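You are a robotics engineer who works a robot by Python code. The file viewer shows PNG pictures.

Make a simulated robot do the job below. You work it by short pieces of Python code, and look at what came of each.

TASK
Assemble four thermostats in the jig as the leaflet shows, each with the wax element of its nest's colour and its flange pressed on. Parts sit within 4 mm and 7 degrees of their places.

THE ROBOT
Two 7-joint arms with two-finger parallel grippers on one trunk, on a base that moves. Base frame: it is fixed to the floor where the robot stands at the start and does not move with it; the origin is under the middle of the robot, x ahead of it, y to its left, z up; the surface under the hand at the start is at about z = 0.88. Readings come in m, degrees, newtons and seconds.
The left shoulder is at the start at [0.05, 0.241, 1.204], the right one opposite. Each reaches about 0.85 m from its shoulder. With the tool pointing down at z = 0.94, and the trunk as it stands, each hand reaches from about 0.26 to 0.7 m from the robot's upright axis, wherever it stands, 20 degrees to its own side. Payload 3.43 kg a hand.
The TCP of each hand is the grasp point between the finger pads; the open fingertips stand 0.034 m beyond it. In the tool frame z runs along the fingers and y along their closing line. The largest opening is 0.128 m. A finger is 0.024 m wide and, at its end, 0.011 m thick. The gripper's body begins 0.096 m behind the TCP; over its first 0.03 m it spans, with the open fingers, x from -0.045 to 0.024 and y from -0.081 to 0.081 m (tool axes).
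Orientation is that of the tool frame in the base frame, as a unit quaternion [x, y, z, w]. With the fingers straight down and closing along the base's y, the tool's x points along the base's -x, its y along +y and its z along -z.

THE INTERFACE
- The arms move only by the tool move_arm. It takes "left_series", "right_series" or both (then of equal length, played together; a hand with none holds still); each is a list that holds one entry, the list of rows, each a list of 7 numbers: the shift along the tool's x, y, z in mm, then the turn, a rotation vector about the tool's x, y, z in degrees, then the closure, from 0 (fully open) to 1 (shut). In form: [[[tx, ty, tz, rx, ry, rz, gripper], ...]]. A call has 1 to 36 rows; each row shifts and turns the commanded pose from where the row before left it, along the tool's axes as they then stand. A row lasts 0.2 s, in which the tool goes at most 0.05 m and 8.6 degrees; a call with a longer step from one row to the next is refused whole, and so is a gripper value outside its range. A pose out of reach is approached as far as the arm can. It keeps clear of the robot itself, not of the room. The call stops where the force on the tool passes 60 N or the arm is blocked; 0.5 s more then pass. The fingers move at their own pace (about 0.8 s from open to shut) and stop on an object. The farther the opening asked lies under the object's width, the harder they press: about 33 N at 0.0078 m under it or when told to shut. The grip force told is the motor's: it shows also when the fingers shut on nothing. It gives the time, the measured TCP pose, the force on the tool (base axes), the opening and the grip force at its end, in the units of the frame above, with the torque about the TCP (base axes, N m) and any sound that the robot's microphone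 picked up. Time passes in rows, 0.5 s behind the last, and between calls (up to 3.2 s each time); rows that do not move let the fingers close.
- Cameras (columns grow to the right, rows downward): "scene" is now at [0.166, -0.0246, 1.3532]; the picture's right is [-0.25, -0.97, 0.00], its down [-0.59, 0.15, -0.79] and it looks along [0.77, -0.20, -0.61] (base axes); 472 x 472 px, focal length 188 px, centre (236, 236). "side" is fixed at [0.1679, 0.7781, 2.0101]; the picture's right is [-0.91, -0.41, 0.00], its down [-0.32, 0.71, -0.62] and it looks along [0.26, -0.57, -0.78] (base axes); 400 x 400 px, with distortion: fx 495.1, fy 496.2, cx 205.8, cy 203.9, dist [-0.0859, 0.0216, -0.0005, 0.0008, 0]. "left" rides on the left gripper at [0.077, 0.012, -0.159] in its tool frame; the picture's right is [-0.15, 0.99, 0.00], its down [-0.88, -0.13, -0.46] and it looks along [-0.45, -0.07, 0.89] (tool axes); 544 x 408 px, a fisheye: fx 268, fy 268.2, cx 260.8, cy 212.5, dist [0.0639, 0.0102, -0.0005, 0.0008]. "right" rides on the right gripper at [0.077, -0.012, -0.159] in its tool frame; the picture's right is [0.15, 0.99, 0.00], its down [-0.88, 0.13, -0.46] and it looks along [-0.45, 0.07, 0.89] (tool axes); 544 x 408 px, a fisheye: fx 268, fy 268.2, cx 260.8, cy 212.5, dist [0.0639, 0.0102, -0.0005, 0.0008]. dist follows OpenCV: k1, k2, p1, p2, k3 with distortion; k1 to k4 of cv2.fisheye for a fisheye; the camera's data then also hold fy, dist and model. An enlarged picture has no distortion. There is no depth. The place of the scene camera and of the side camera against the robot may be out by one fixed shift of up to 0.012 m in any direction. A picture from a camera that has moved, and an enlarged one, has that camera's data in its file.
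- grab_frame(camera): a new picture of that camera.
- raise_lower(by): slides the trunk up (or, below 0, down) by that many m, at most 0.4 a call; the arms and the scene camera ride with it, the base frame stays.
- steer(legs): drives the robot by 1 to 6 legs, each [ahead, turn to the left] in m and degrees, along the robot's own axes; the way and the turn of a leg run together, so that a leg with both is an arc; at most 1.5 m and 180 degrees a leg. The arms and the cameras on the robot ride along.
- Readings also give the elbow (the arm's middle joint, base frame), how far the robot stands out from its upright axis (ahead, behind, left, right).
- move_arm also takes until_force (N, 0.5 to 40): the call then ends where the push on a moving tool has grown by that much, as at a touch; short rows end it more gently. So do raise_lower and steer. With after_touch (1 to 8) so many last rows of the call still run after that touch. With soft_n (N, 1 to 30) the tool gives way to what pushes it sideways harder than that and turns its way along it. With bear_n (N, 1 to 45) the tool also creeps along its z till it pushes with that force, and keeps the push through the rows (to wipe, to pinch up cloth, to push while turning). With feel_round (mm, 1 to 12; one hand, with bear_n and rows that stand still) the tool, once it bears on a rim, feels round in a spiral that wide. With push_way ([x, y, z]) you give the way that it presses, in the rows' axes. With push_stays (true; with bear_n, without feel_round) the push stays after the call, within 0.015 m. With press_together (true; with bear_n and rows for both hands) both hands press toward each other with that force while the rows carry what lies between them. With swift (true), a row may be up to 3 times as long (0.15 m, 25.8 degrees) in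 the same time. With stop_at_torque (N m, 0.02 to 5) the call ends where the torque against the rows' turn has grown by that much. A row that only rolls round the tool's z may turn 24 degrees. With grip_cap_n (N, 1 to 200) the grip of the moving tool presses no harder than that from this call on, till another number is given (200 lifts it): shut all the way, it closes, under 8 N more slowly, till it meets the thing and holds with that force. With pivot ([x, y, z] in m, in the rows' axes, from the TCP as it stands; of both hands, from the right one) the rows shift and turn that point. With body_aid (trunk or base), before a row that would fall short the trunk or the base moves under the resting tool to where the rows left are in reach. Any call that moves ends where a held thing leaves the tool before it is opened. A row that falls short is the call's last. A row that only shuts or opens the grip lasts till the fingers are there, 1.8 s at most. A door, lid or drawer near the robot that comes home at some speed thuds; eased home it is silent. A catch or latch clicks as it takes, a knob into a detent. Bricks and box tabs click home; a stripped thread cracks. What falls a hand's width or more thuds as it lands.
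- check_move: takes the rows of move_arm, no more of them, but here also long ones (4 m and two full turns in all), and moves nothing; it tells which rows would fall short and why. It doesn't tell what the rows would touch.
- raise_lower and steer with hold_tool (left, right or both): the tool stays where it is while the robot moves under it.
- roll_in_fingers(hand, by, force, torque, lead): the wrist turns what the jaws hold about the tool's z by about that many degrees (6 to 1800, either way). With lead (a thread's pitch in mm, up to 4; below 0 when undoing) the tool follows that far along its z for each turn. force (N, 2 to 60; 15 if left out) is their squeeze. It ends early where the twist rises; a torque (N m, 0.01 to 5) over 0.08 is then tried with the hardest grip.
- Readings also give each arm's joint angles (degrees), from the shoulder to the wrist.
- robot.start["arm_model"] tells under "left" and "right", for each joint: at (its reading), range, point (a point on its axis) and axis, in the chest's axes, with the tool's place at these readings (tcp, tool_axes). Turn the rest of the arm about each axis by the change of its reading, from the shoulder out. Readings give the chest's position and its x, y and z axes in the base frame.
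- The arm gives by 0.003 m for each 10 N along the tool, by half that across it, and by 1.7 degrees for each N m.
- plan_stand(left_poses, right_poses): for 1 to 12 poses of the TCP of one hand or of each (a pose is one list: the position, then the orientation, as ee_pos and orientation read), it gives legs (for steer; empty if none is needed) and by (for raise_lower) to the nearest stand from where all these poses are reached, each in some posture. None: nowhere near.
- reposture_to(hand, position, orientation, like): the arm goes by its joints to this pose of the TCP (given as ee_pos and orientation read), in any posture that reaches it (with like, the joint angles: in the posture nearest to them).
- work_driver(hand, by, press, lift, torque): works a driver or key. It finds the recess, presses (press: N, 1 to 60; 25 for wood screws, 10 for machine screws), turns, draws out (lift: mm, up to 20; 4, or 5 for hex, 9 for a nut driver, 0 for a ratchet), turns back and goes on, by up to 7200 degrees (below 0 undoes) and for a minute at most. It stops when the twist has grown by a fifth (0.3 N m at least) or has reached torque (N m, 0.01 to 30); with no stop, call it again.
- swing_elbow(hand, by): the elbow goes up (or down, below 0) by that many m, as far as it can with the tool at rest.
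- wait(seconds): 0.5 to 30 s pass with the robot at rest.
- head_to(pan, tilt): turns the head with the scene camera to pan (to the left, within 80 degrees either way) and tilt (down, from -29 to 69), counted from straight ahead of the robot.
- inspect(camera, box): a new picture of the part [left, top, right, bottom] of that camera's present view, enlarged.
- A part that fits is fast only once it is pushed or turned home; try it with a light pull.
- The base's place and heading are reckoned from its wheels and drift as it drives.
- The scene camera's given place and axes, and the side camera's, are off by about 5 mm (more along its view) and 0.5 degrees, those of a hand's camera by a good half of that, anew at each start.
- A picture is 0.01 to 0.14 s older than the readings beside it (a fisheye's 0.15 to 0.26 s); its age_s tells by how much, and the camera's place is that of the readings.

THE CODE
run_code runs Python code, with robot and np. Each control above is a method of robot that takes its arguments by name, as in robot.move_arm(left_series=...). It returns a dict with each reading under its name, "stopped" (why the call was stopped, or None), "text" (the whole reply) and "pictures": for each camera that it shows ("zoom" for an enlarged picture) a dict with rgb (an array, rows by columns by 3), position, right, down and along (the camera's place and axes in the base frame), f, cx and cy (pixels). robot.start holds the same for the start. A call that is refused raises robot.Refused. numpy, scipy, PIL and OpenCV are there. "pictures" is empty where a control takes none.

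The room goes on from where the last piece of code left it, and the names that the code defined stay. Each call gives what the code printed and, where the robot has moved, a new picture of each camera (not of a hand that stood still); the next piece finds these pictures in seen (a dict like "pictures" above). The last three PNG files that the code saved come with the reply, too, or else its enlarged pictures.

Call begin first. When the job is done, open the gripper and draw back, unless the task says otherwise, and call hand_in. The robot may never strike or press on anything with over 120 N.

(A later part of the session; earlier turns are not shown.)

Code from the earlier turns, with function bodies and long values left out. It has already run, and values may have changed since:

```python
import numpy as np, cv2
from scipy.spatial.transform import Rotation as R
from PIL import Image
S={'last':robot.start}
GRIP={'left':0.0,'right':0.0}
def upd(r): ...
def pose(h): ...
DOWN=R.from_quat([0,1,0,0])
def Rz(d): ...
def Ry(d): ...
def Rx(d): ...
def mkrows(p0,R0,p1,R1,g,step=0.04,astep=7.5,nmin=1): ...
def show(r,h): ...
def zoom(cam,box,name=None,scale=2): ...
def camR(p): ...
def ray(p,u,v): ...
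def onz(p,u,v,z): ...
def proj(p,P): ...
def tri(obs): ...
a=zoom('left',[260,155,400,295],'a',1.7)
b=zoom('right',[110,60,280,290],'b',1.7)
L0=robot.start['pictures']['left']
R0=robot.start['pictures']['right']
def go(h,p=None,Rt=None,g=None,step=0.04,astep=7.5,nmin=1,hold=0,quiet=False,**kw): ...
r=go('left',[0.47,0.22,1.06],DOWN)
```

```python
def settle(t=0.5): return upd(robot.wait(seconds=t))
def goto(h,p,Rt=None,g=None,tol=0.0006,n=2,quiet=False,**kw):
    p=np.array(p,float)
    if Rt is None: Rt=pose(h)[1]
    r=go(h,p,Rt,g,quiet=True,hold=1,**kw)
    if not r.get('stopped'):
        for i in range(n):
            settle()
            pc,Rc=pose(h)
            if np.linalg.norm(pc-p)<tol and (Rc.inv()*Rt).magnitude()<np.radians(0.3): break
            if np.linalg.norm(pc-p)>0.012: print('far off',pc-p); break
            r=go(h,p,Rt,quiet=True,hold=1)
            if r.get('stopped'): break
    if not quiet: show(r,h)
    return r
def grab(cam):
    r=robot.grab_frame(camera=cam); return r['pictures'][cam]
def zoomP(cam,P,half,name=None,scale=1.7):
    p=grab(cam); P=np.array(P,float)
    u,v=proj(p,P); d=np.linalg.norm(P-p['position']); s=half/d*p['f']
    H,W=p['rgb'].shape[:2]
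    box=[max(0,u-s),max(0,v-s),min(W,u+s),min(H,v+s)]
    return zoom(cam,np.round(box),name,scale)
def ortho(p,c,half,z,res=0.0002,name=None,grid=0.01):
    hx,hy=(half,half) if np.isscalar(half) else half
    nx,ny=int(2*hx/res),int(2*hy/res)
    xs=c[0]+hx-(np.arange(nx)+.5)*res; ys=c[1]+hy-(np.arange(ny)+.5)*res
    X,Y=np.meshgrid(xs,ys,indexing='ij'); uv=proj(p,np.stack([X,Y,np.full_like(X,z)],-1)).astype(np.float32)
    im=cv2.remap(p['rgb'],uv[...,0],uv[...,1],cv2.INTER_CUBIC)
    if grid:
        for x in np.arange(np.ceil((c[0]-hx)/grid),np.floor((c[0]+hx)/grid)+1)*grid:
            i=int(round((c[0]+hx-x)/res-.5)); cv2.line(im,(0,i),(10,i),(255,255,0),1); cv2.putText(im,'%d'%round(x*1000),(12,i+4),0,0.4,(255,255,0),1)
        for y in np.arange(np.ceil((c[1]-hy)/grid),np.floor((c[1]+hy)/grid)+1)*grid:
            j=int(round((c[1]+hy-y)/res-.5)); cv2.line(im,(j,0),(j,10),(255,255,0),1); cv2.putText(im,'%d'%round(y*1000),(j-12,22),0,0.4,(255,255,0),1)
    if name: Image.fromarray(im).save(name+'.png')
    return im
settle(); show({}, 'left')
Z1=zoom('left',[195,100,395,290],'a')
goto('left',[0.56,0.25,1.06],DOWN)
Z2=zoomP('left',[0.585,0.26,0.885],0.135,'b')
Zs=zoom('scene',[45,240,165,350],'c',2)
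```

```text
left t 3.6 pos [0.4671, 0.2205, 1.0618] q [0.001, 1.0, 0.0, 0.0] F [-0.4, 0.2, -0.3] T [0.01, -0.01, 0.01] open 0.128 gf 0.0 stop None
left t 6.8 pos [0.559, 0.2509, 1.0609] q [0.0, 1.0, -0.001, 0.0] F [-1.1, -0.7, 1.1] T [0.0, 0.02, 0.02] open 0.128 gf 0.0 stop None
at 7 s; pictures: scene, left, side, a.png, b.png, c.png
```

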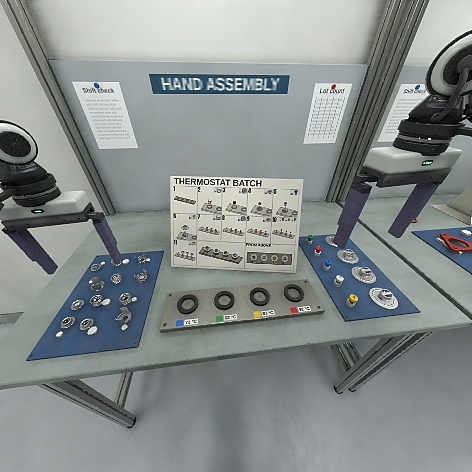

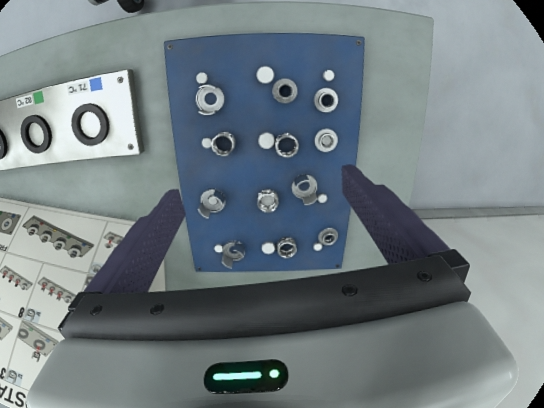

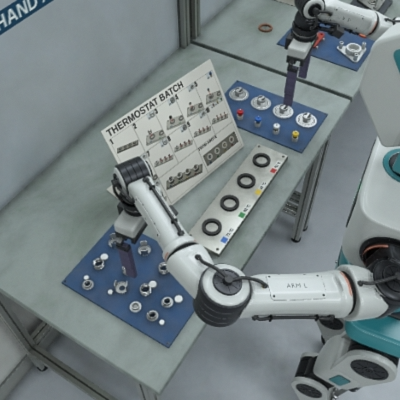

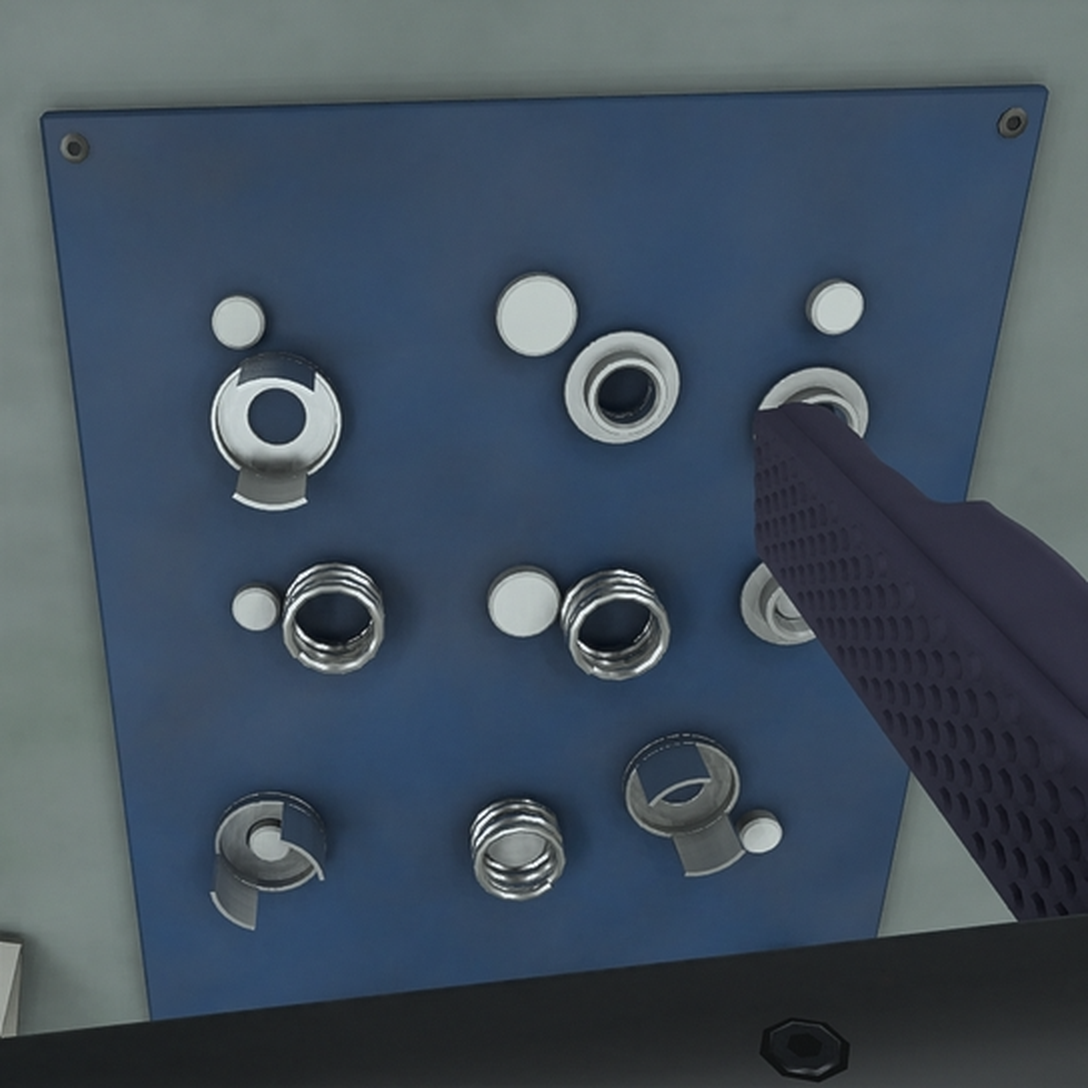

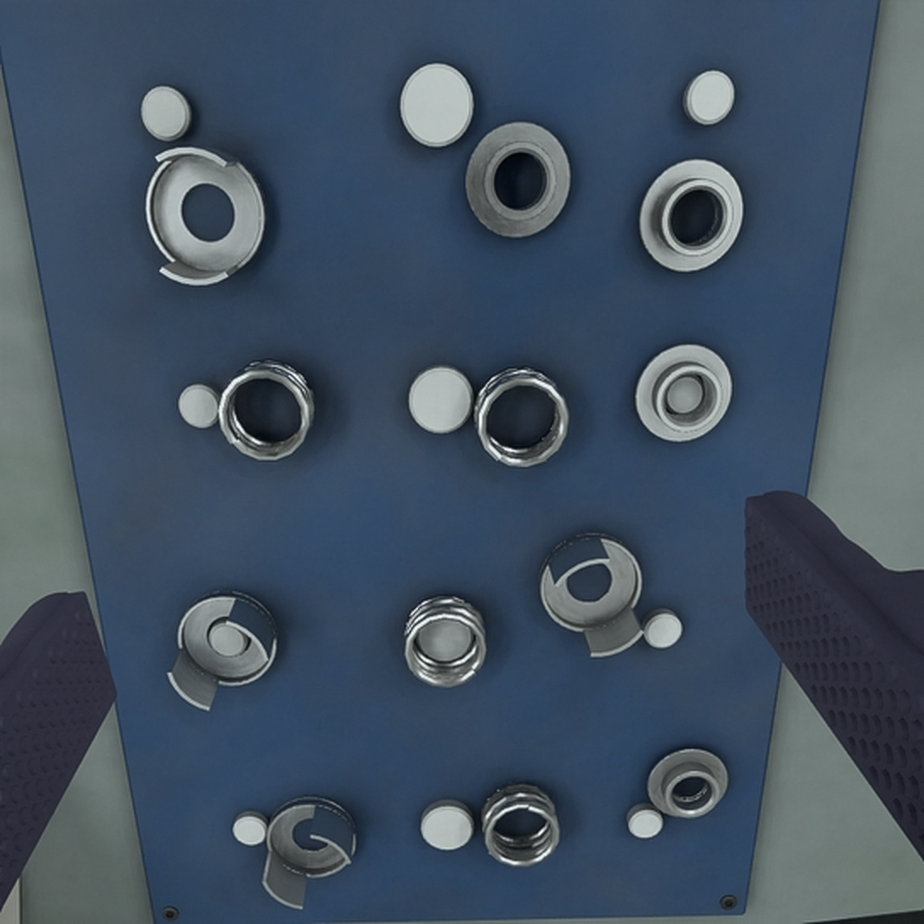

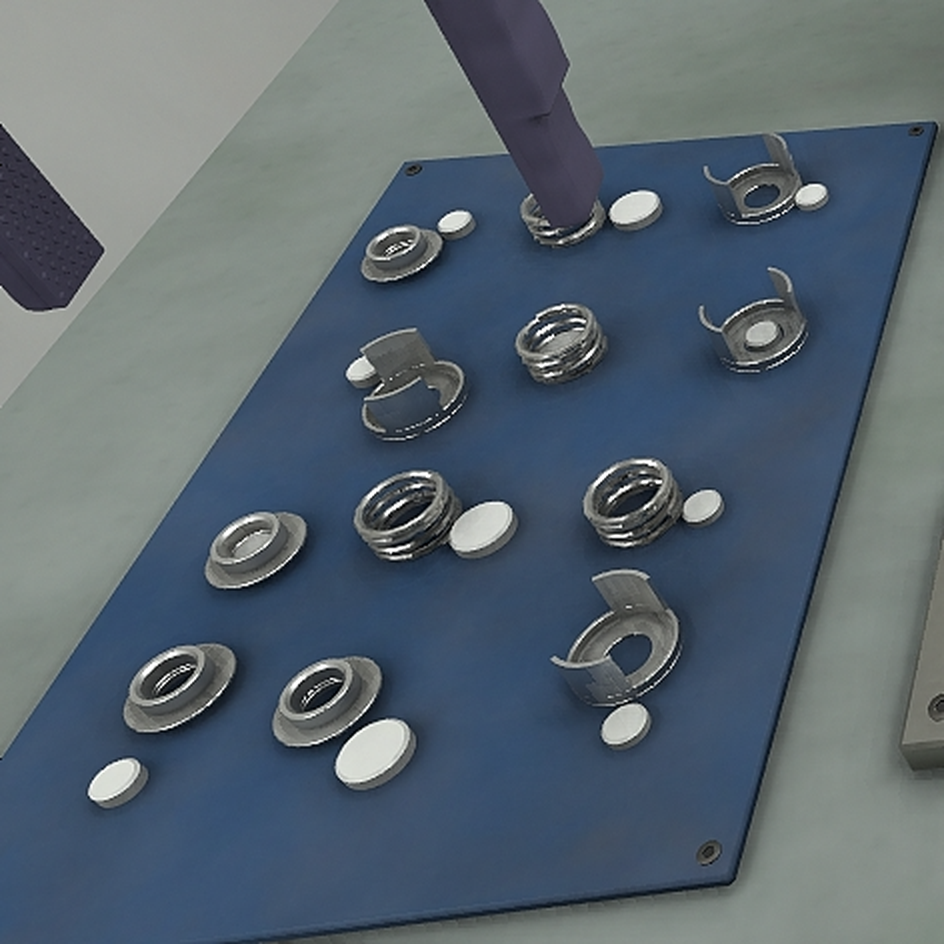

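```python
sc=seen['scene']; sd=seen['side']
for n,a,b in [('TL',(170,175),(101,131)),('TR',(304,178),(210,59)),('BL',(171,266),(150,222))]:
    print(n,*tri([(sc,*a),(sd,*b)]))
print('BR',onz(sc,296,272,0.88))
for d in [(0,0,0),(0.001,0,0),(0.001,0,0),(0,0.001,0),(0,0,-0.001),(-0.002,-0.001,0.001),(0,0,0)]:
    p,Rr=pose('left')
    t=Rr.inv().apply(d)*1000
    upd(robot.move_arm(left_series=[[[*t,0,0,0,0],[0,0,0,0,0,0,0]]])); a=pose('left')[0]; settle(); print(d,a,pose('left')[0],S['last']['left_orientation'],S['last']['chest position'])
```

```text
TL [0.79921087 0.03450615 1.14220444] [array([-0.6,  1.1]), array([-0.1, -1.7])]
TR [ 0.66986465 -0.36886343  1.14048019] [array([-1.5,  1.5]), array([ 0.7, -2. ])]
BL [0.65747328 0.08043843 0.88132845] [array([-0.1,  0.3]), array([-0.2, -0.4])]
BR [ 0.52787479 -0.32478515  0.88      ]
(0, 0, 0) [0.559  0.2509 1.061 ] [0.5591 0.2507 1.0609] [0.0, 1.0, 0.0, 0.0] [0.0002, 0.0001, 1.2081]
(0.001, 0, 0) [0.5601 0.2499 1.0605] [0.5601 0.2502 1.0604] [0.0, 1.0, 0.0, 0.0] [0.0002, 0.0001, 1.2081]
(0.001, 0, 0) [0.5616 0.2513 1.062 ] [0.5614 0.2511 1.0619] [0.001, 1.0, 0.0, 0.0] [0.0002, 0.0001, 1.2081]
(0, 0.001, 0) [0.5615 0.2514 1.062 ] [0.5615 0.2515 1.0619] [0.0, 1.0, 0.0, 0.0] [0.0002, 0.0001, 1.2081]
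(0, 0, -0.001) [0.5618 0.2524 1.06  ] [0.5617 0.2524 1.0599] [0.0, 1.0, 0.0, 0.0] [0.0002, 0.0001, 1.2081]
(-0.002, -0.001, 0.001) [0.5599 0.2504 1.0604] [0.5601 0.2503 1.0605] [0.0, 1.0, 0.0, 0.0] [0.0002, 0.0001, 1.2081]
(0, 0, 0) [0.5601 0.2502 1.0604] [0.56   0.2502 1.0604] [0.0, 1.0, 0.0, 0.0] [0.0002, 0.0001, 1.2081]
at 14 s; pictures: scene, side
```

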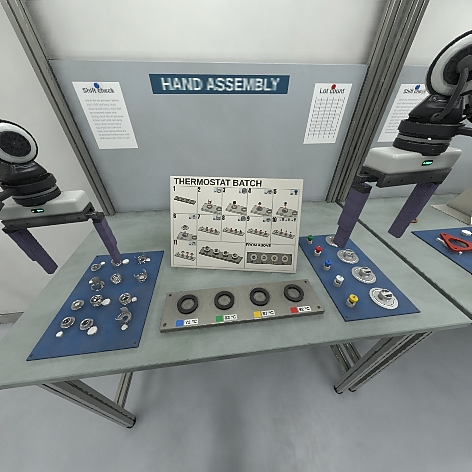

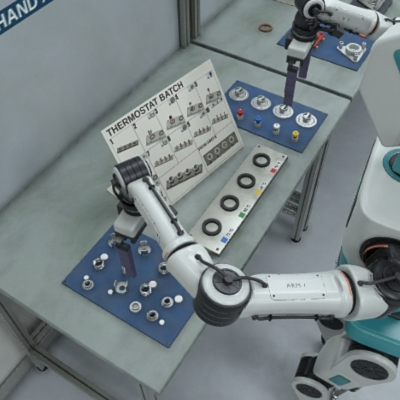

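```python
def tag(p,h):
    p=dict(p); p['tp'],p['tR']=pose(h); p['h']=h; return p
def yawR(d): return Rz(d)*DOWN
go('left',[0.48,0.12,1.08],DOWN)
go('left',[0.47,-0.03,1.04],yawR(-7),hold=1); settle()
A=tag(zoomP('left',[0.46,-0.05,0.895],0.14,'a'),'left')
ortho(A,[0.47,-0.05],(0.07,0.14),0.893,res=0.00025,name='b')
```

```text
left t 15.4 pos [0.4788, 0.1216, 1.0794] q [0.0, 1.0, 0.0, 0.0] F [0.3, -0.2, -0.2] T [-0.03, -0.01, 0.0] open 0.128 gf 0.1 stop None
left t 16.8 pos [0.4727, -0.0303, 1.0405] q [0.062, 0.998, 0.002, 0.002] F [-0.1, 0.1, 0.1] T [-0.02, 0.0, -0.01] open 0.128 gf 0.1 stop None
at 17 s; pictures: scene, left, side, a.png, b.png
```

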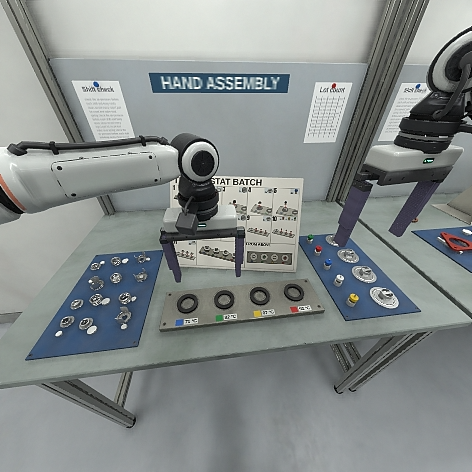

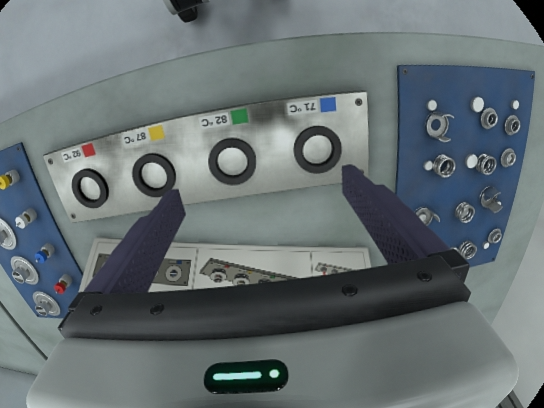

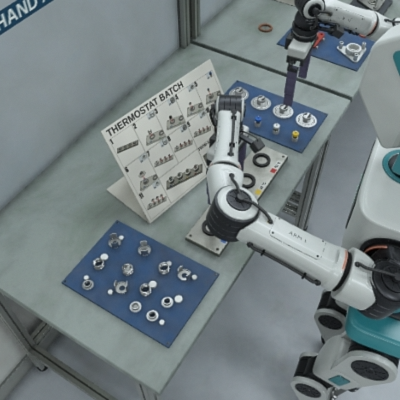

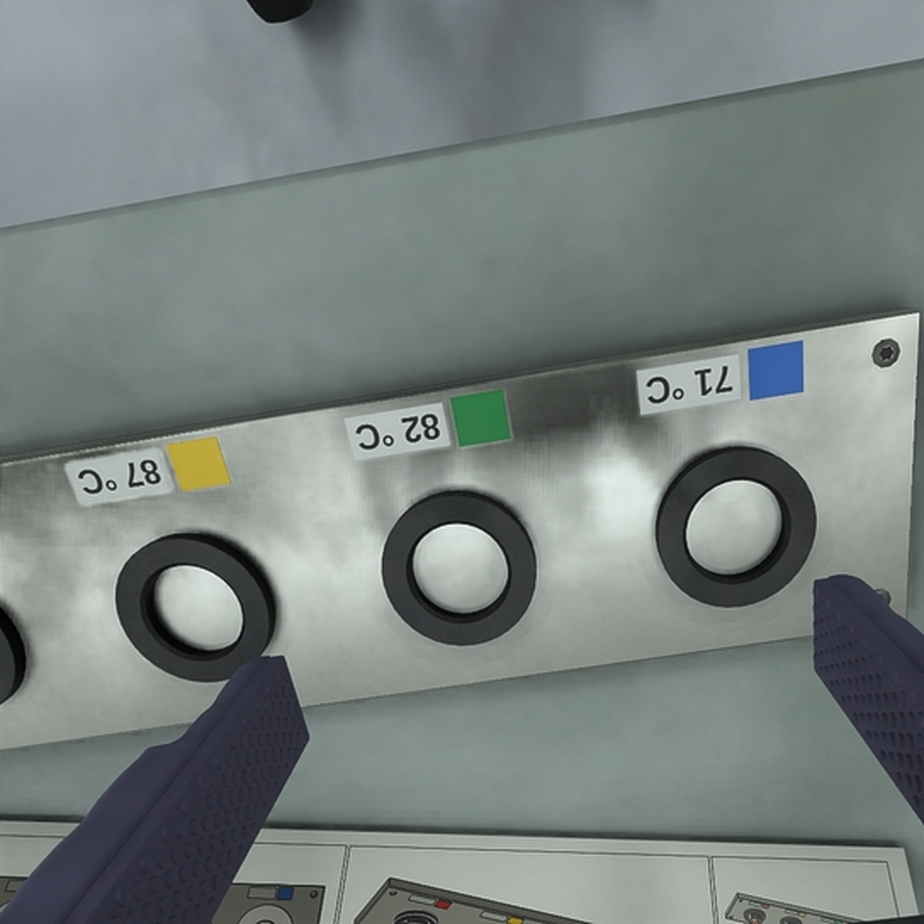

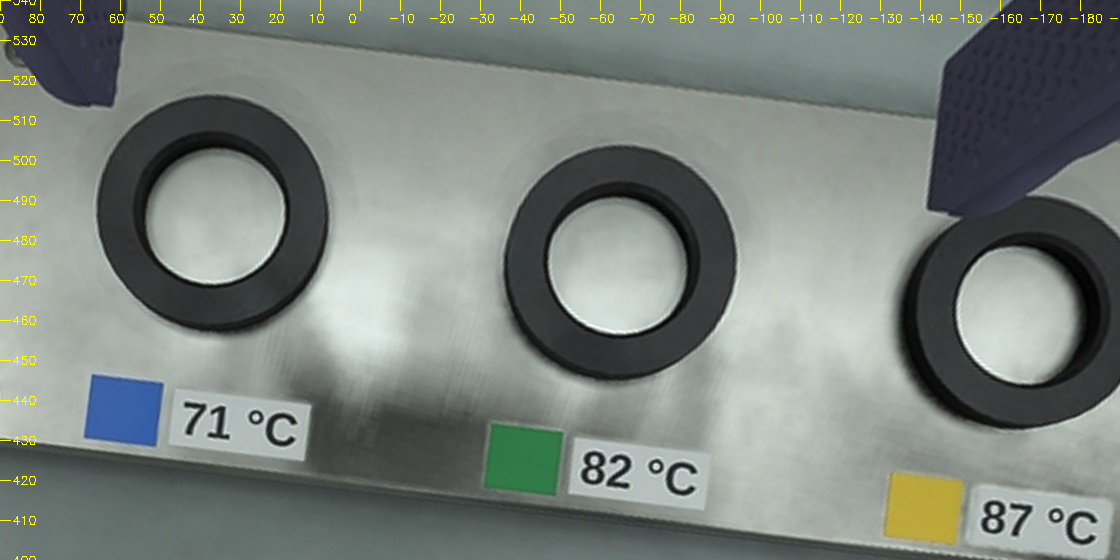

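```python
SQ={'b':[0.4375,0.059,0.895],'g':[0.425,-0.041,0.895],'y':[0.413,-0.141,0.895],'r':[0.401,-0.241,0.895]}
HUE={'b':(100,118),'g':(55,85),'y':(18,34),'r':(170,186)}
def findsq(p,k):
    hsv=cv2.cvtColor(p['rgb'],cv2.COLOR_RGB2HSV).astype(int); h=hsv[...,0]; lo,hi=HUE[k]
    h=np.where((k=='r')&(h<20),h+180,h)
    m=((h>=lo)&(h<=hi)&(hsv[...,1]>80)&(hsv[...,2]>50)).astype(np.uint8)
    n,lab,st,ce=cv2.connectedComponentsWithStats(m)
    if n<2: return None
    uv=proj(p,SQ[k]); c=[i for i in range(1,n) if st[i,4]>150]
    if not c: return None
    i=min(c,key=lambda i:np.linalg.norm(ce[i]-uv))
    mm=(lab==i)
    # chroma-weighted half-level mask
    rgb=p['rgb'].astype(float); ch=rgb.max(2)-rgb.min(2); lev=np.median(ch[mm])
    w=np.clip((ch/lev-0.3)/0.4,0,1)*cv2.dilate(mm.astype(np.uint8),np.ones((7,7)))
    vv,uu=np.nonzero(w>0); ww=w[vv,uu]
    d=(np.stack([(uu-p['cx'])/p['f'],(vv-p['cy'])/p['f'],np.ones(len(uu))],1)@camR(p)); t=(0.895-p['position'][2])/d[:,2]
    P=p['position']+d*t[:,None]; a=t**2/p['f']**2/np.abs(d[:,2])*ww
    Pc=(P*a[:,None]).sum(0)/a.sum()
    return proj(p,Pc),a.sum()*1e6,Pc
CAL={'left':[],'right':[]}
def calview(h):
    settle(); full=grab(h); out=[]
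    for k,P in SQ.items():
        u,v=proj(full,P)
        if not(50<u<494 and 48<v<270): continue
        z=tag(zoom(h,[u-45,v-45,u+45,v+45]),h); f=findsq(z,k)
        if f is None: continue
        out.append((k,round(f[1]),(f[2][:2]*1000).round(1).tolist()))
        z.pop('rgb'); CAL[h].append((k,z,f[0],f[1]))
    print(pose(h)[0],out)
calview('left')
for p,Rt in [([0.46,0.02,0.98],yawR(-7)),([0.44,0.0,1.0],yawR(45)),([0.44,0.0,1.0],yawR(-50)),([0.43,0.02,0.99],yawR(-97)),([0.43,-0.08,1.08],yawR(-97)),([0.42,-0.14,0.99],yawR(-97))]:
    r=go('left',p,Rt,hold=1,quiet=True); print(r['stopped'],S['last']['left_joint angles']); calview('left')
Image.fromarray(grab('left')['rgb']).save('a.png')
```

```text
[ 0.4726 -0.0303  1.0407] [('b', 287, [437.2, 58.8]), ('g', 288, [425.0, -40.5]), ('y', 287, [412.8, -139.9]), ('r', 285, [400.6, -239.2])]
None [100.2, 14.2, -101.1, 88.6, 100.4, -81.8, 65.5]
[0.4578 0.0202 0.9802] [('b', 287, [437.1, 58.5]), ('g', 288, [425.0, -40.7]), ('y', 287, [412.8, -140.1])]
None [105.3, 11.1, -103.0, 89.9, 105.2, -80.5, 121.2]
[ 0.4403 -0.001   0.999 ] [('b', 285, [438.6, 59.6]), ('g', 288, [426.4, -39.4]), ('y', 286, [414.1, -138.7])]
None [101.0, 12.5, -97.1, 90.3, 100.9, -85.1, 26.3]
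[4.4060e-01 5.0000e-04 1.0012e+00] [('b', 286, [436.2, 57.3]), ('g', 286, [424.0, -41.6]), ('y', 284, [411.8, -140.4])]
None [97.9, 16.4, -95.5, 95.7, 97.2, -86.1, -18.6]
[0.4288 0.0213 0.9907] [('b', 286, [435.6, 57.2]), ('g', 287, [423.5, -42.0])]
None [105.9, -2.7, -89.1, 74.1, 105.2, -94.5, -19.6]
[ 0.4304 -0.0793  1.0807] [('g', 287, [422.8, -42.1]), ('y', 284, [410.8, -141.1]), ('r', 283, [398.7, -240.0])]
None [97.1, -13.7, -95.4, 66.2, 99.1, -86.6, -17.8]
[ 0.42   -0.1416  0.9887] [('g', 288, [421.8, -41.2]), ('y', 287, [409.6, -140.5]), ('r', 285, [397.4, -239.4])]
at 31 s; pictures: scene, left, side, a.png
```

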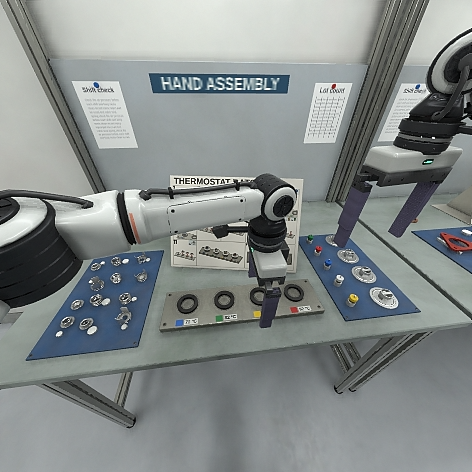

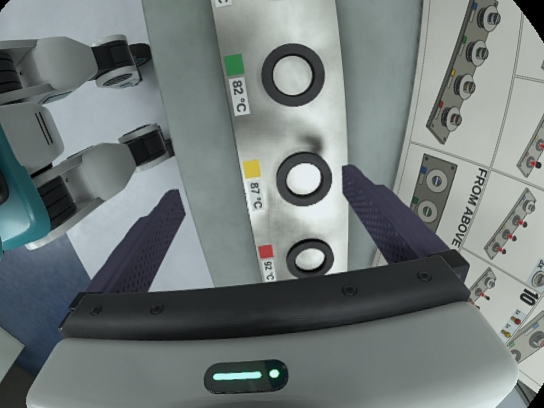

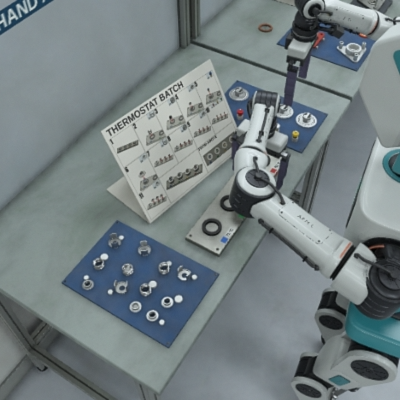

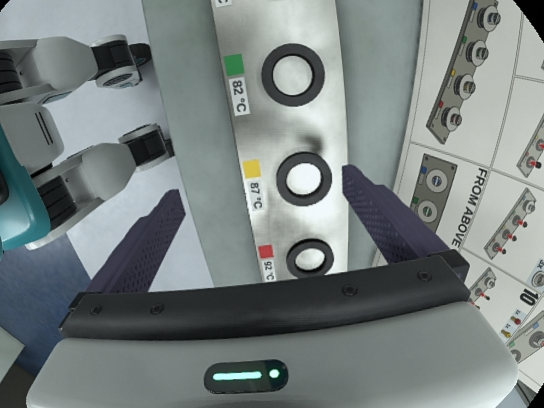

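```python
from scipy.optimize import least_squares
for p,Rt in [([0.44,-0.14,1.0],yawR(-7)),([0.47,-0.04,1.0],Ry(-20)*yawR(-7)),([0.45,-0.02,1.02],Rx(-22)*yawR(-7)),([0.45,0.05,1.02],Ry(12)*yawR(-7))]:
    r=go('left',p,Rt,hold=1,quiet=True); print(r['stopped'],S['last']['left_joint angles']); calview('left')
CORR={'left':np.zeros(6),'right':np.zeros(6)}
def fixcam(p,x=None):
    if x is None: x=CORR[p['h']]
    q=dict(p); Rt=p['tR']; D=Rt*R.from_rotvec(x[3:])*Rt.inv()
    q['position']=np.array(p['position'])+Rt.apply(x[:3])
    M=camR(p); U,_,Vt=np.linalg.svd(M); M=U@Vt
    for k,m in zip(('right','down','along'),M): q[k]=D.apply(m)
    return q
def fitcal(h):
    ks=list(SQ)
    def res(x):
        out=[]
        for k,z,uv,a in CAL[h]:
            P=np.r_[x[6+2*ks.index(k):8+2*ks.index(k)],x[14]]
            q=fixcam(z,x[:6]); out+=list((onz(q,*uv,P[2])-P)[:2]*1000)
        return np.r_[out,x[:3]*1000/3*0.3,np.degrees(x[3:6])/0.3*0.3]
    x0=np.r_[np.zeros(6),np.array([SQ[k][:2] for k in ks]).ravel(),0.895]
    s=least_squares(res,x0,x_scale=1e-3)
    print('dpos mm',(s.x[:3]*1000).round(2),'drot deg',np.degrees(s.x[3:6]).round(3)); print(s.x[6:14].reshape(4,2).round(4),s.x[14].round(4))
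    rr=s.fun[:-6].reshape(-1,2)
    for (k,z,uv,a),e in zip(CAL[h],rr): print(k,z['tp'],e.round(2))
    print('rms',rr.std()); return s.x
xl=fitcal('left')
```

```text
None [101.8, -14.7, -99.3, 61.2, 105.8, -84.8, 67.7]
[ 0.44   -0.1393  1.0013] [('b', 287, [437.6, 59.4]), ('g', 289, [425.3, -40.0]), ('y', 288, [412.9, -139.4]), ('r', 287, [400.6, -238.9])]
None [108.3, 4.9, -106.6, 95.5, 86.4, -73.3, 84.3]
[ 0.4687 -0.0396  0.9988] [('b', 285, [437.2, 57.6]), ('g', 286, [425.2, -41.4]), ('y', 285, [413.1, -140.4])]
None [100.0, 23.2, -95.7, 95.3, 106.8, -66.7, 62.3]
[ 0.4518 -0.0208  1.0199] [('b', 289, [437.9, 56.7]), ('g', 290, [425.4, -42.8]), ('y', 289, [412.8, -142.5]), ('r', 287, [400.3, -242.1])]
None [103.4, 16.1, -100.4, 80.8, 114.5, -91.2, 55.8]
[0.4498 0.0507 1.0195] [('b', 285, [437.2, 58.3]), ('g', 286, [425.0, -40.5]), ('y', 285, [412.7, -139.3]), ('r', 282, [400.3, -238.1])]
dpos mm [ 0.61  2.21 -2.55] drot deg [0.221 0.13  0.273]
[[ 0.4364  0.059 ]
 [ 0.4238 -0.0398]
 [ 0.4111 -0.1386]
 [ 0.3985 -0.2378]] 0.8986
b [ 0.4726 -0.0303  1.0407] [-0.2   0.61]
g [ 0.4726 -0.0303  1.0407] [-0.17  0.45]
y [ 0.4726 -0.0303  1.0407] [-0.14  0.08]
r [ 0.4726 -0.0303  1.0407] [-0.12 -0.13]
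b [0.4578 0.0202 0.9802] [-0.49  0.66]
g [0.4578 0.0202 0.9802] [-0.32  0.55]
y [0.4578 0.0202 0.9802] [-0.19  0.16]
b [ 0.4403 -0.001   0.999 ] [ 0.69 -0.2 ]
g [ 0.4403 -0.001   0.999 ] [0.74 0.11]
y [ 0.4403 -0.001   0.999 ] [ 0.79 -0.08]
b [4.4060e-01 5.0000e-04 1.0012e+00] [-0.2  -0.04]
g [4.4060e-01 5.0000e-04 1.0012e+00] [-0.21  0.19]
y [4.4060e-01 5.0000e-04 1.0012e+00] [-0.14  0.56]
b [0.4288 0.0213 0.9907] [ 0.42 -0.46]
g [0.4288 0.0213 0.9907] [ 0.59 -0.32]
g [ 0.4304 -0.0793  1.0807] [ 0.04 -0.82]
y [ 0.4304 -0.0793  1.0807] [ 0.25 -0.55]
r [ 0.4304 -0.0793  1.0807] [0.41 0.29]
g [ 0.42   -0.1416  0.9887] [-0.43 -0.44]
y [ 0.42   -0.1416  0.9887] [-0.32 -0.4 ]
r [ 0.42   -0.1416  0.9887] [-0.28  0.49]
b [ 0.44   -0.1393  1.0013] [0.52 0.15]
g [ 0.44   -0.1393  1.0013] [0.47 0.37]
y [ 0.44   -0.1393  1.0013] [0.49 0.35]
r [ 0.44   -0.1393  1.0013] [0.36 0.32]
b [ 0.4687 -0.0396  0.9988] [-1.25 -0.55]
g [ 0.4687 -0.0396  0.9988] [-1.05  0.02]
y [ 0.4687 -0.0396  0.9988] [-0.87  0.41]
b [ 0.4518 -0.0208  1.0199] [ 0.48 -0.45]
g [ 0.4518 -0.0208  1.0199] [ 0.24 -0.51]
y [ 0.4518 -0.0208  1.0199] [-0.04 -0.85]
r [ 0.4518 -0.0208  1.0199] [-0.36 -1.18]
b [0.4498 0.0507 1.0195] [0.04 0.28]
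g [0.4498 0.0507 1.0195] [0.11 0.4 ]
y [0.4498 0.0507 1.0195] [0.17 0.32]
r [0.4498 0.0507 1.0195] [-0.02  0.2 ]
rms 0.46648399310048305
at 40 s; pictures: scene, left, side, 119_zoom.png, 120_zoom.png, 121_zoom.png
```

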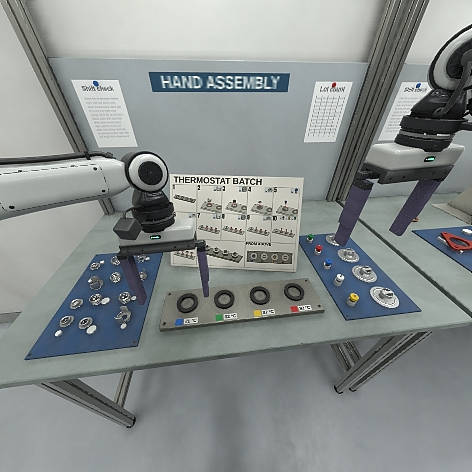

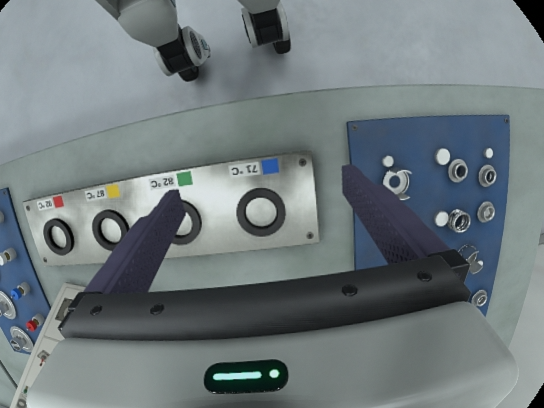

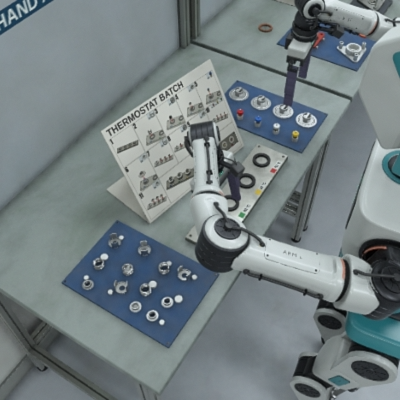

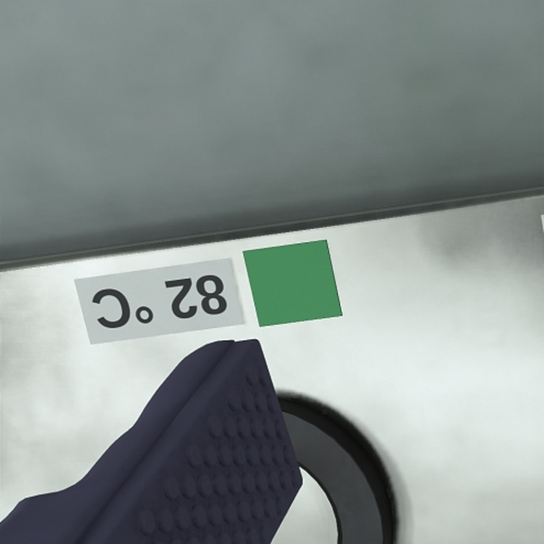

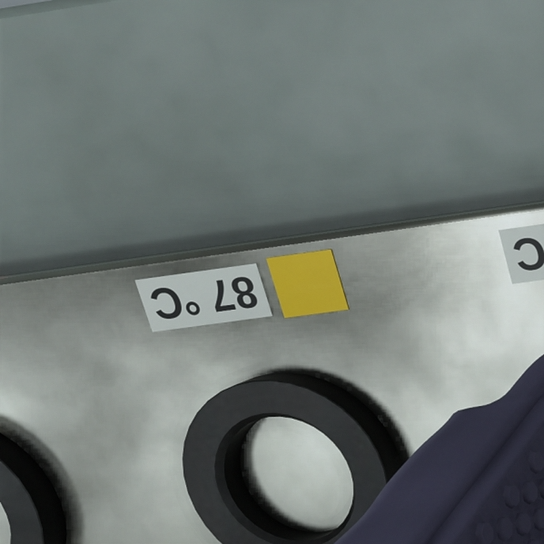

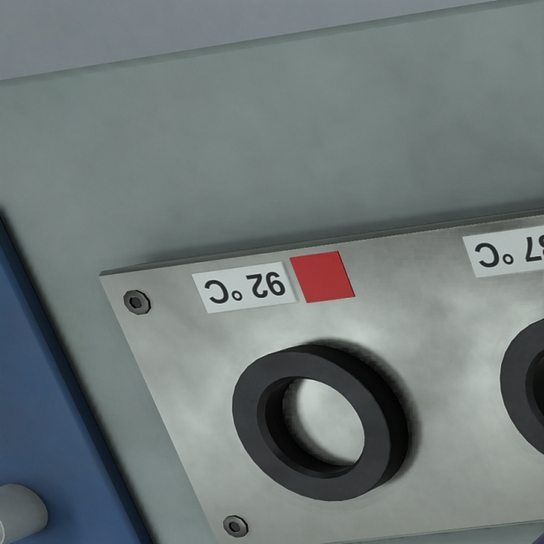

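```python
CORR['left']=xl[:6]
go('left',[0.50,0.27,1.08],yawR(-7))
go('right',[0.44,-0.22,1.08],yawR(-7))
for p,Rt in [([0.45,-0.17,1.04],yawR(-7)),([0.42,-0.22,0.98],yawR(-7)),([0.42,-0.18,1.0],yawR(40)),([0.40,-0.2,0.99],yawR(83)),([0.41,-0.08,1.07],yawR(83)),([0.43,-0.02,0.99],yawR(45)),([0.46,0.01,1.0],yawR(-7)),([0.45,-0.12,1.0],Ry(-20)*yawR(-7)),([0.44,-0.14,1.02],Rx(22)*yawR(-7)),([0.43,-0.14,1.0],yawR(-35))]:
    r=go('right',p,Rt,hold=1,quiet=True); print(r['stopped'],S['last']['right_joint angles']); calview('right')
    if r['stopped']: break
xr=fitcal('right')
Image.fromarray(grab('right')['rgb'][::4,::4]).save('a.png')
```

```text
left t 41.9 pos [0.4989, 0.2691, 1.0821] q [0.06, 0.998, 0.002, 0.0] F [0.3, -0.7, 0.1] T [0.02, -0.02, -0.01] open 0.128 gf 0.1 stop None
right t 43.4 pos [0.4395, -0.2198, 1.0779] q [0.062, 0.998, -0.002, 0.0] F [0.1, -0.4, -0.6] T [-0.03, -0.02, 0.02] open 0.1281 gf 0.0 stop None
None [100.6, 40.4, -90.1, 102.6, -80.7, 94.5, -110.5]
[ 0.4501 -0.1694  1.0405] [('b', 305, [441.0, 67.5]), ('g', 304, [428.2, -34.8]), ('y', 305, [415.5, -137.0]), ('r', 304, [402.8, -239.1])]
None [95.4, 51.9, -94.2, 113.0, -87.0, 88.8, -112.2]
[ 0.4203 -0.2199  0.9825] [('b', 309, [441.8, 70.4]), ('g', 308, [429.0, -32.2]), ('y', 309, [416.2, -135.0]), ('r', 308, [403.3, -237.7])]
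None [96.3, 45.2, -91.9, 111.3, -84.8, 90.9, -154.1]
[ 0.4204 -0.1803  1.0001] [('g', 310, [426.3, -30.7]), ('y', 308, [413.3, -133.9]), ('r', 306, [400.4, -236.5])]
None [85.8, 47.1, -79.9, 114.0, -89.7, 97.6, -172.3]
[ 0.411  -0.1893  0.9947] [('y', 312, [412.0, -132.8]), ('r', 310, [399.0, -236.0])]
None [80.3, 45.4, -73.5, 113.8, -92.3, 101.5, -172.7]
[ 0.411  -0.1847  0.9984] [('g', 310, [424.9, -30.0]), ('y', 308, [411.9, -133.2]), ('r', 306, [398.9, -235.7])]
None [85.8, 15.9, -80.7, 95.1, -93.2, 98.6, -146.1]
[ 0.4301 -0.0196  0.9911] [('b', 311, [437.7, 65.5]), ('g', 310, [424.8, -37.7]), ('y', 307, [411.8, -140.6])]
None [87.0, 9.0, -80.0, 83.5, -94.0, 99.1, -98.8]
[0.4596 0.0098 1.0005] [('b', 307, [440.4, 61.7]), ('g', 309, [427.6, -41.0]), ('y', 307, [414.6, -143.8])]
None [86.2, 37.4, -82.3, 119.8, -110.0, 93.0, -92.4]
[ 0.4485 -0.1192  0.9987] [('b', 311, [440.1, 67.9]), ('g', 311, [426.9, -35.3]), ('y', 311, [413.7, -138.4]), ('r', 312, [400.6, -241.4])]
None [79.8, 49.4, -70.3, 107.6, -80.8, 84.3, -115.6]
[ 0.4412 -0.1423  1.0205] [('b', 305, [441.0, 64.7]), ('g', 306, [428.0, -37.5]), ('y', 305, [414.8, -139.9]), ('r', 304, [401.8, -242.0])]
None [86.8, 36.6, -80.0, 106.8, -90.1, 98.8, -74.9]
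[ 0.4299 -0.1394  0.9992] [('b', 307, [441.6, 64.7]), ('g', 309, [428.9, -38.1]), ('y', 310, [416.1, -141.1])]
dpos mm [-0.33 -2.8   9.55] drot deg [-0.084  0.339 -0.167]
[[ 0.4363  0.0576]
 [ 0.4241 -0.0414]
 [ 0.412  -0.1403]
 [ 0.3998 -0.2389]] 0.8949
b [ 0.4501 -0.1694  1.0405] [0.29 0.67]
g [ 0.4501 -0.1694  1.0405] [0.28 0.41]
y [ 0.4501 -0.1694  1.0405] [0.38 0.27]
r [ 0.4501 -0.1694  1.0405] [0.52 0.02]
b [ 0.4203 -0.2199  0.9825] [-0.35 -0.38]
g [ 0.4203 -0.2199  0.9825] [-0.3  -0.25]
y [ 0.4203 -0.2199  0.9825] [-0.19 -0.13]
r [ 0.4203 -0.2199  0.9825] [-0.17 -0.25]
g [ 0.4204 -0.1803  1.0001] [0.04 0.1 ]
y [ 0.4204 -0.1803  1.0001] [ 0.07 -0.05]
r [ 0.4204 -0.1803  1.0001] [ 0.14 -0.18]
y [ 0.411  -0.1893  0.9947] [-0.08  0.41]
r [ 0.411  -0.1893  0.9947] [-0.1  -0.18]
g [ 0.411  -0.1847  0.9984] [-0.04  0.12]
y [ 0.411  -0.1847  0.9984] [0.02 0.21]
r [ 0.411  -0.1847  0.9984] [0.03 0.23]
b [ 0.4301 -0.0196  0.9911] [-0.18 -0.44]
g [ 0.4301 -0.0196  0.9911] [-0.16 -0.46]
y [ 0.4301 -0.0196  0.9911] [-0.09 -0.61]
b [0.4596 0.0098 1.0005] [ 0.43 -0.01]
g [0.4596 0.0098 1.0005] [0.45 0.07]
y [0.4596 0.0098 1.0005] [0.36 0.07]
b [ 0.4485 -0.1192  0.9987] [0.35 0.36]
g [ 0.4485 -0.1192  0.9987] [0.15 0.36]
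y [ 0.4485 -0.1192  0.9987] [0.01 0.41]
r [ 0.4485 -0.1192  0.9987] [-0.09  0.26]
b [ 0.4412 -0.1423  1.0205] [-0.33 -0.45]
g [ 0.4412 -0.1423  1.0205] [-0.29 -0.19]
y [ 0.4412 -0.1423  1.0205] [-0.4  -0.04]
r [ 0.4412 -0.1423  1.0205] [-0.33  0.1 ]
b [ 0.4299 -0.1394  0.9992] [-0.21  0.26]
g [ 0.4299 -0.1394  0.9992] [-0.14 -0.14]
y [ 0.4299 -0.1394  0.9992] [-0.08 -0.54]
rms 0.28655644663864904
at 62 s; pictures: scene, right, left, side, a.png
```

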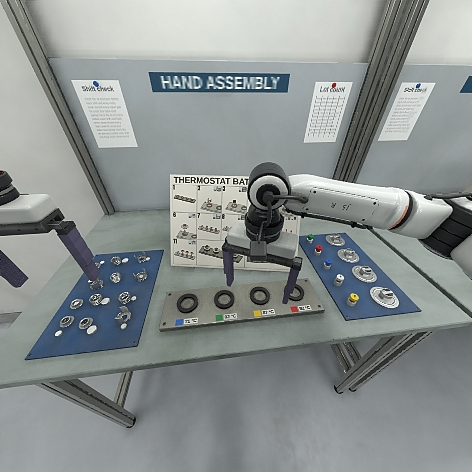

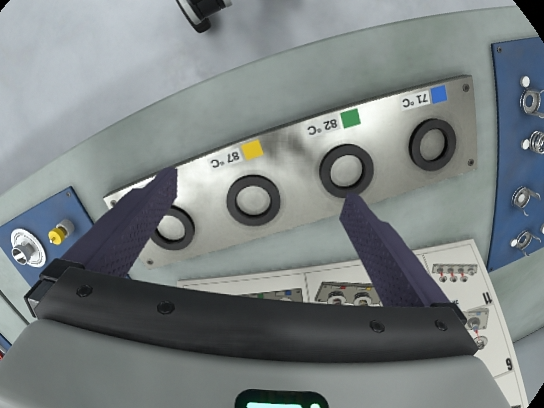

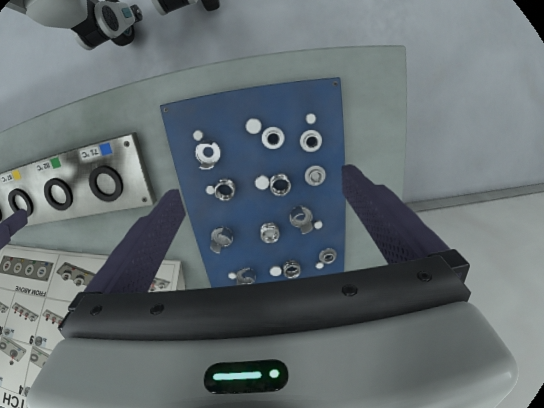

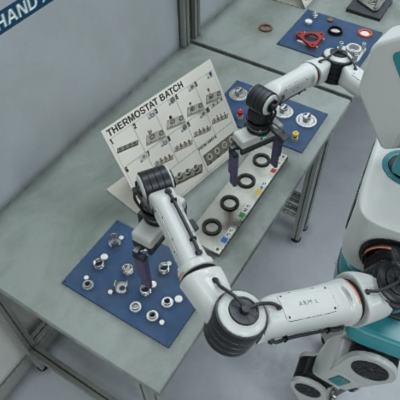

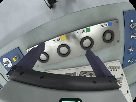

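```python
CORR['right']=xr[:6]
go('right',[0.42,-0.25,1.06],yawR(-7),hold=1)
def grip(h,g,**kw):
    GRIP[h]=g
    r=upd(robot.move_arm(**{h+'_series':[[[0,0,0,0,0,0,g],[0,0,0,0,0,0,g]]]},**kw)); return r
def toolcam(p,x=None):
    q=fixcam(p,x); Ri=p['tR'].inv(); q['position']=Ri.apply(q['position']-p['tp'])
    for k in ('right','down','along'): q[k]=Ri.apply(q[k])
    return q
def zoomT(h,Pt,half):
    p,Rt=pose(h); return tag(zoomP(h,p+Rt.apply(Pt),half),h)
FT={}
for h in ('left','right'):
    settle(); FT[h,'a']=zoomT(h,[0,-0.064,0.03],0.035); FT[h,'b']=zoomT(h,[0,0.064,0.03],0.035); FT[h,'o0']=S['last'][h+'_opening']
    grip(h,0.9); settle(); show({},h); FT[h,'c']=zoomT(h,[0,0,0.03],0.035); FT[h,'o1']=S['last'][h+'_opening']
def drawfing(p,op):
    q=toolcam(p); im=p['rgb'].copy()
    for s in (-1,1):
        for x in (-0.012,0.012):
            u,v=proj(q,[x,s*op/2,0.034]); cv2.circle(im,(int(round(u)),int(round(v))),2,(255,0,0),-1)
    return im
for h in ('left','right'):
    Image.fromarray(np.hstack([drawfing(FT[h,'a'],FT[h,'o0']),drawfing(FT[h,'c'],FT[h,'o1']),drawfing(FT[h,'b'],FT[h,'o0'])])).save(h+'f.png')
```

```text
right t 63.2 pos [0.4202, -0.2495, 1.0611] q [0.06, 0.998, 0.002, -0.001] F [0.7, 0.3, 0.1] T [0.03, -0.01, -0.02] open 0.1281 gf 0.0 stop None
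left t 65.6 pos [0.4987, 0.2701, 1.0815] q [0.06, 0.998, 0.002, 0.0] F [-0.1, 0.4, -0.4] T [0.01, 0.03, 0.02] open 0.0127 gf 0.1 stop None
right t 68.0 pos [0.4193, -0.2505, 1.0599] q [0.061, 0.998, -0.001, -0.002] F [0.0, 0.2, 0.1] T [0.04, -0.01, 0.0] open 0.0122 gf 0.1 stop None
at 68 s; pictures: scene, right, left, side, leftf.png, rightf.png
```

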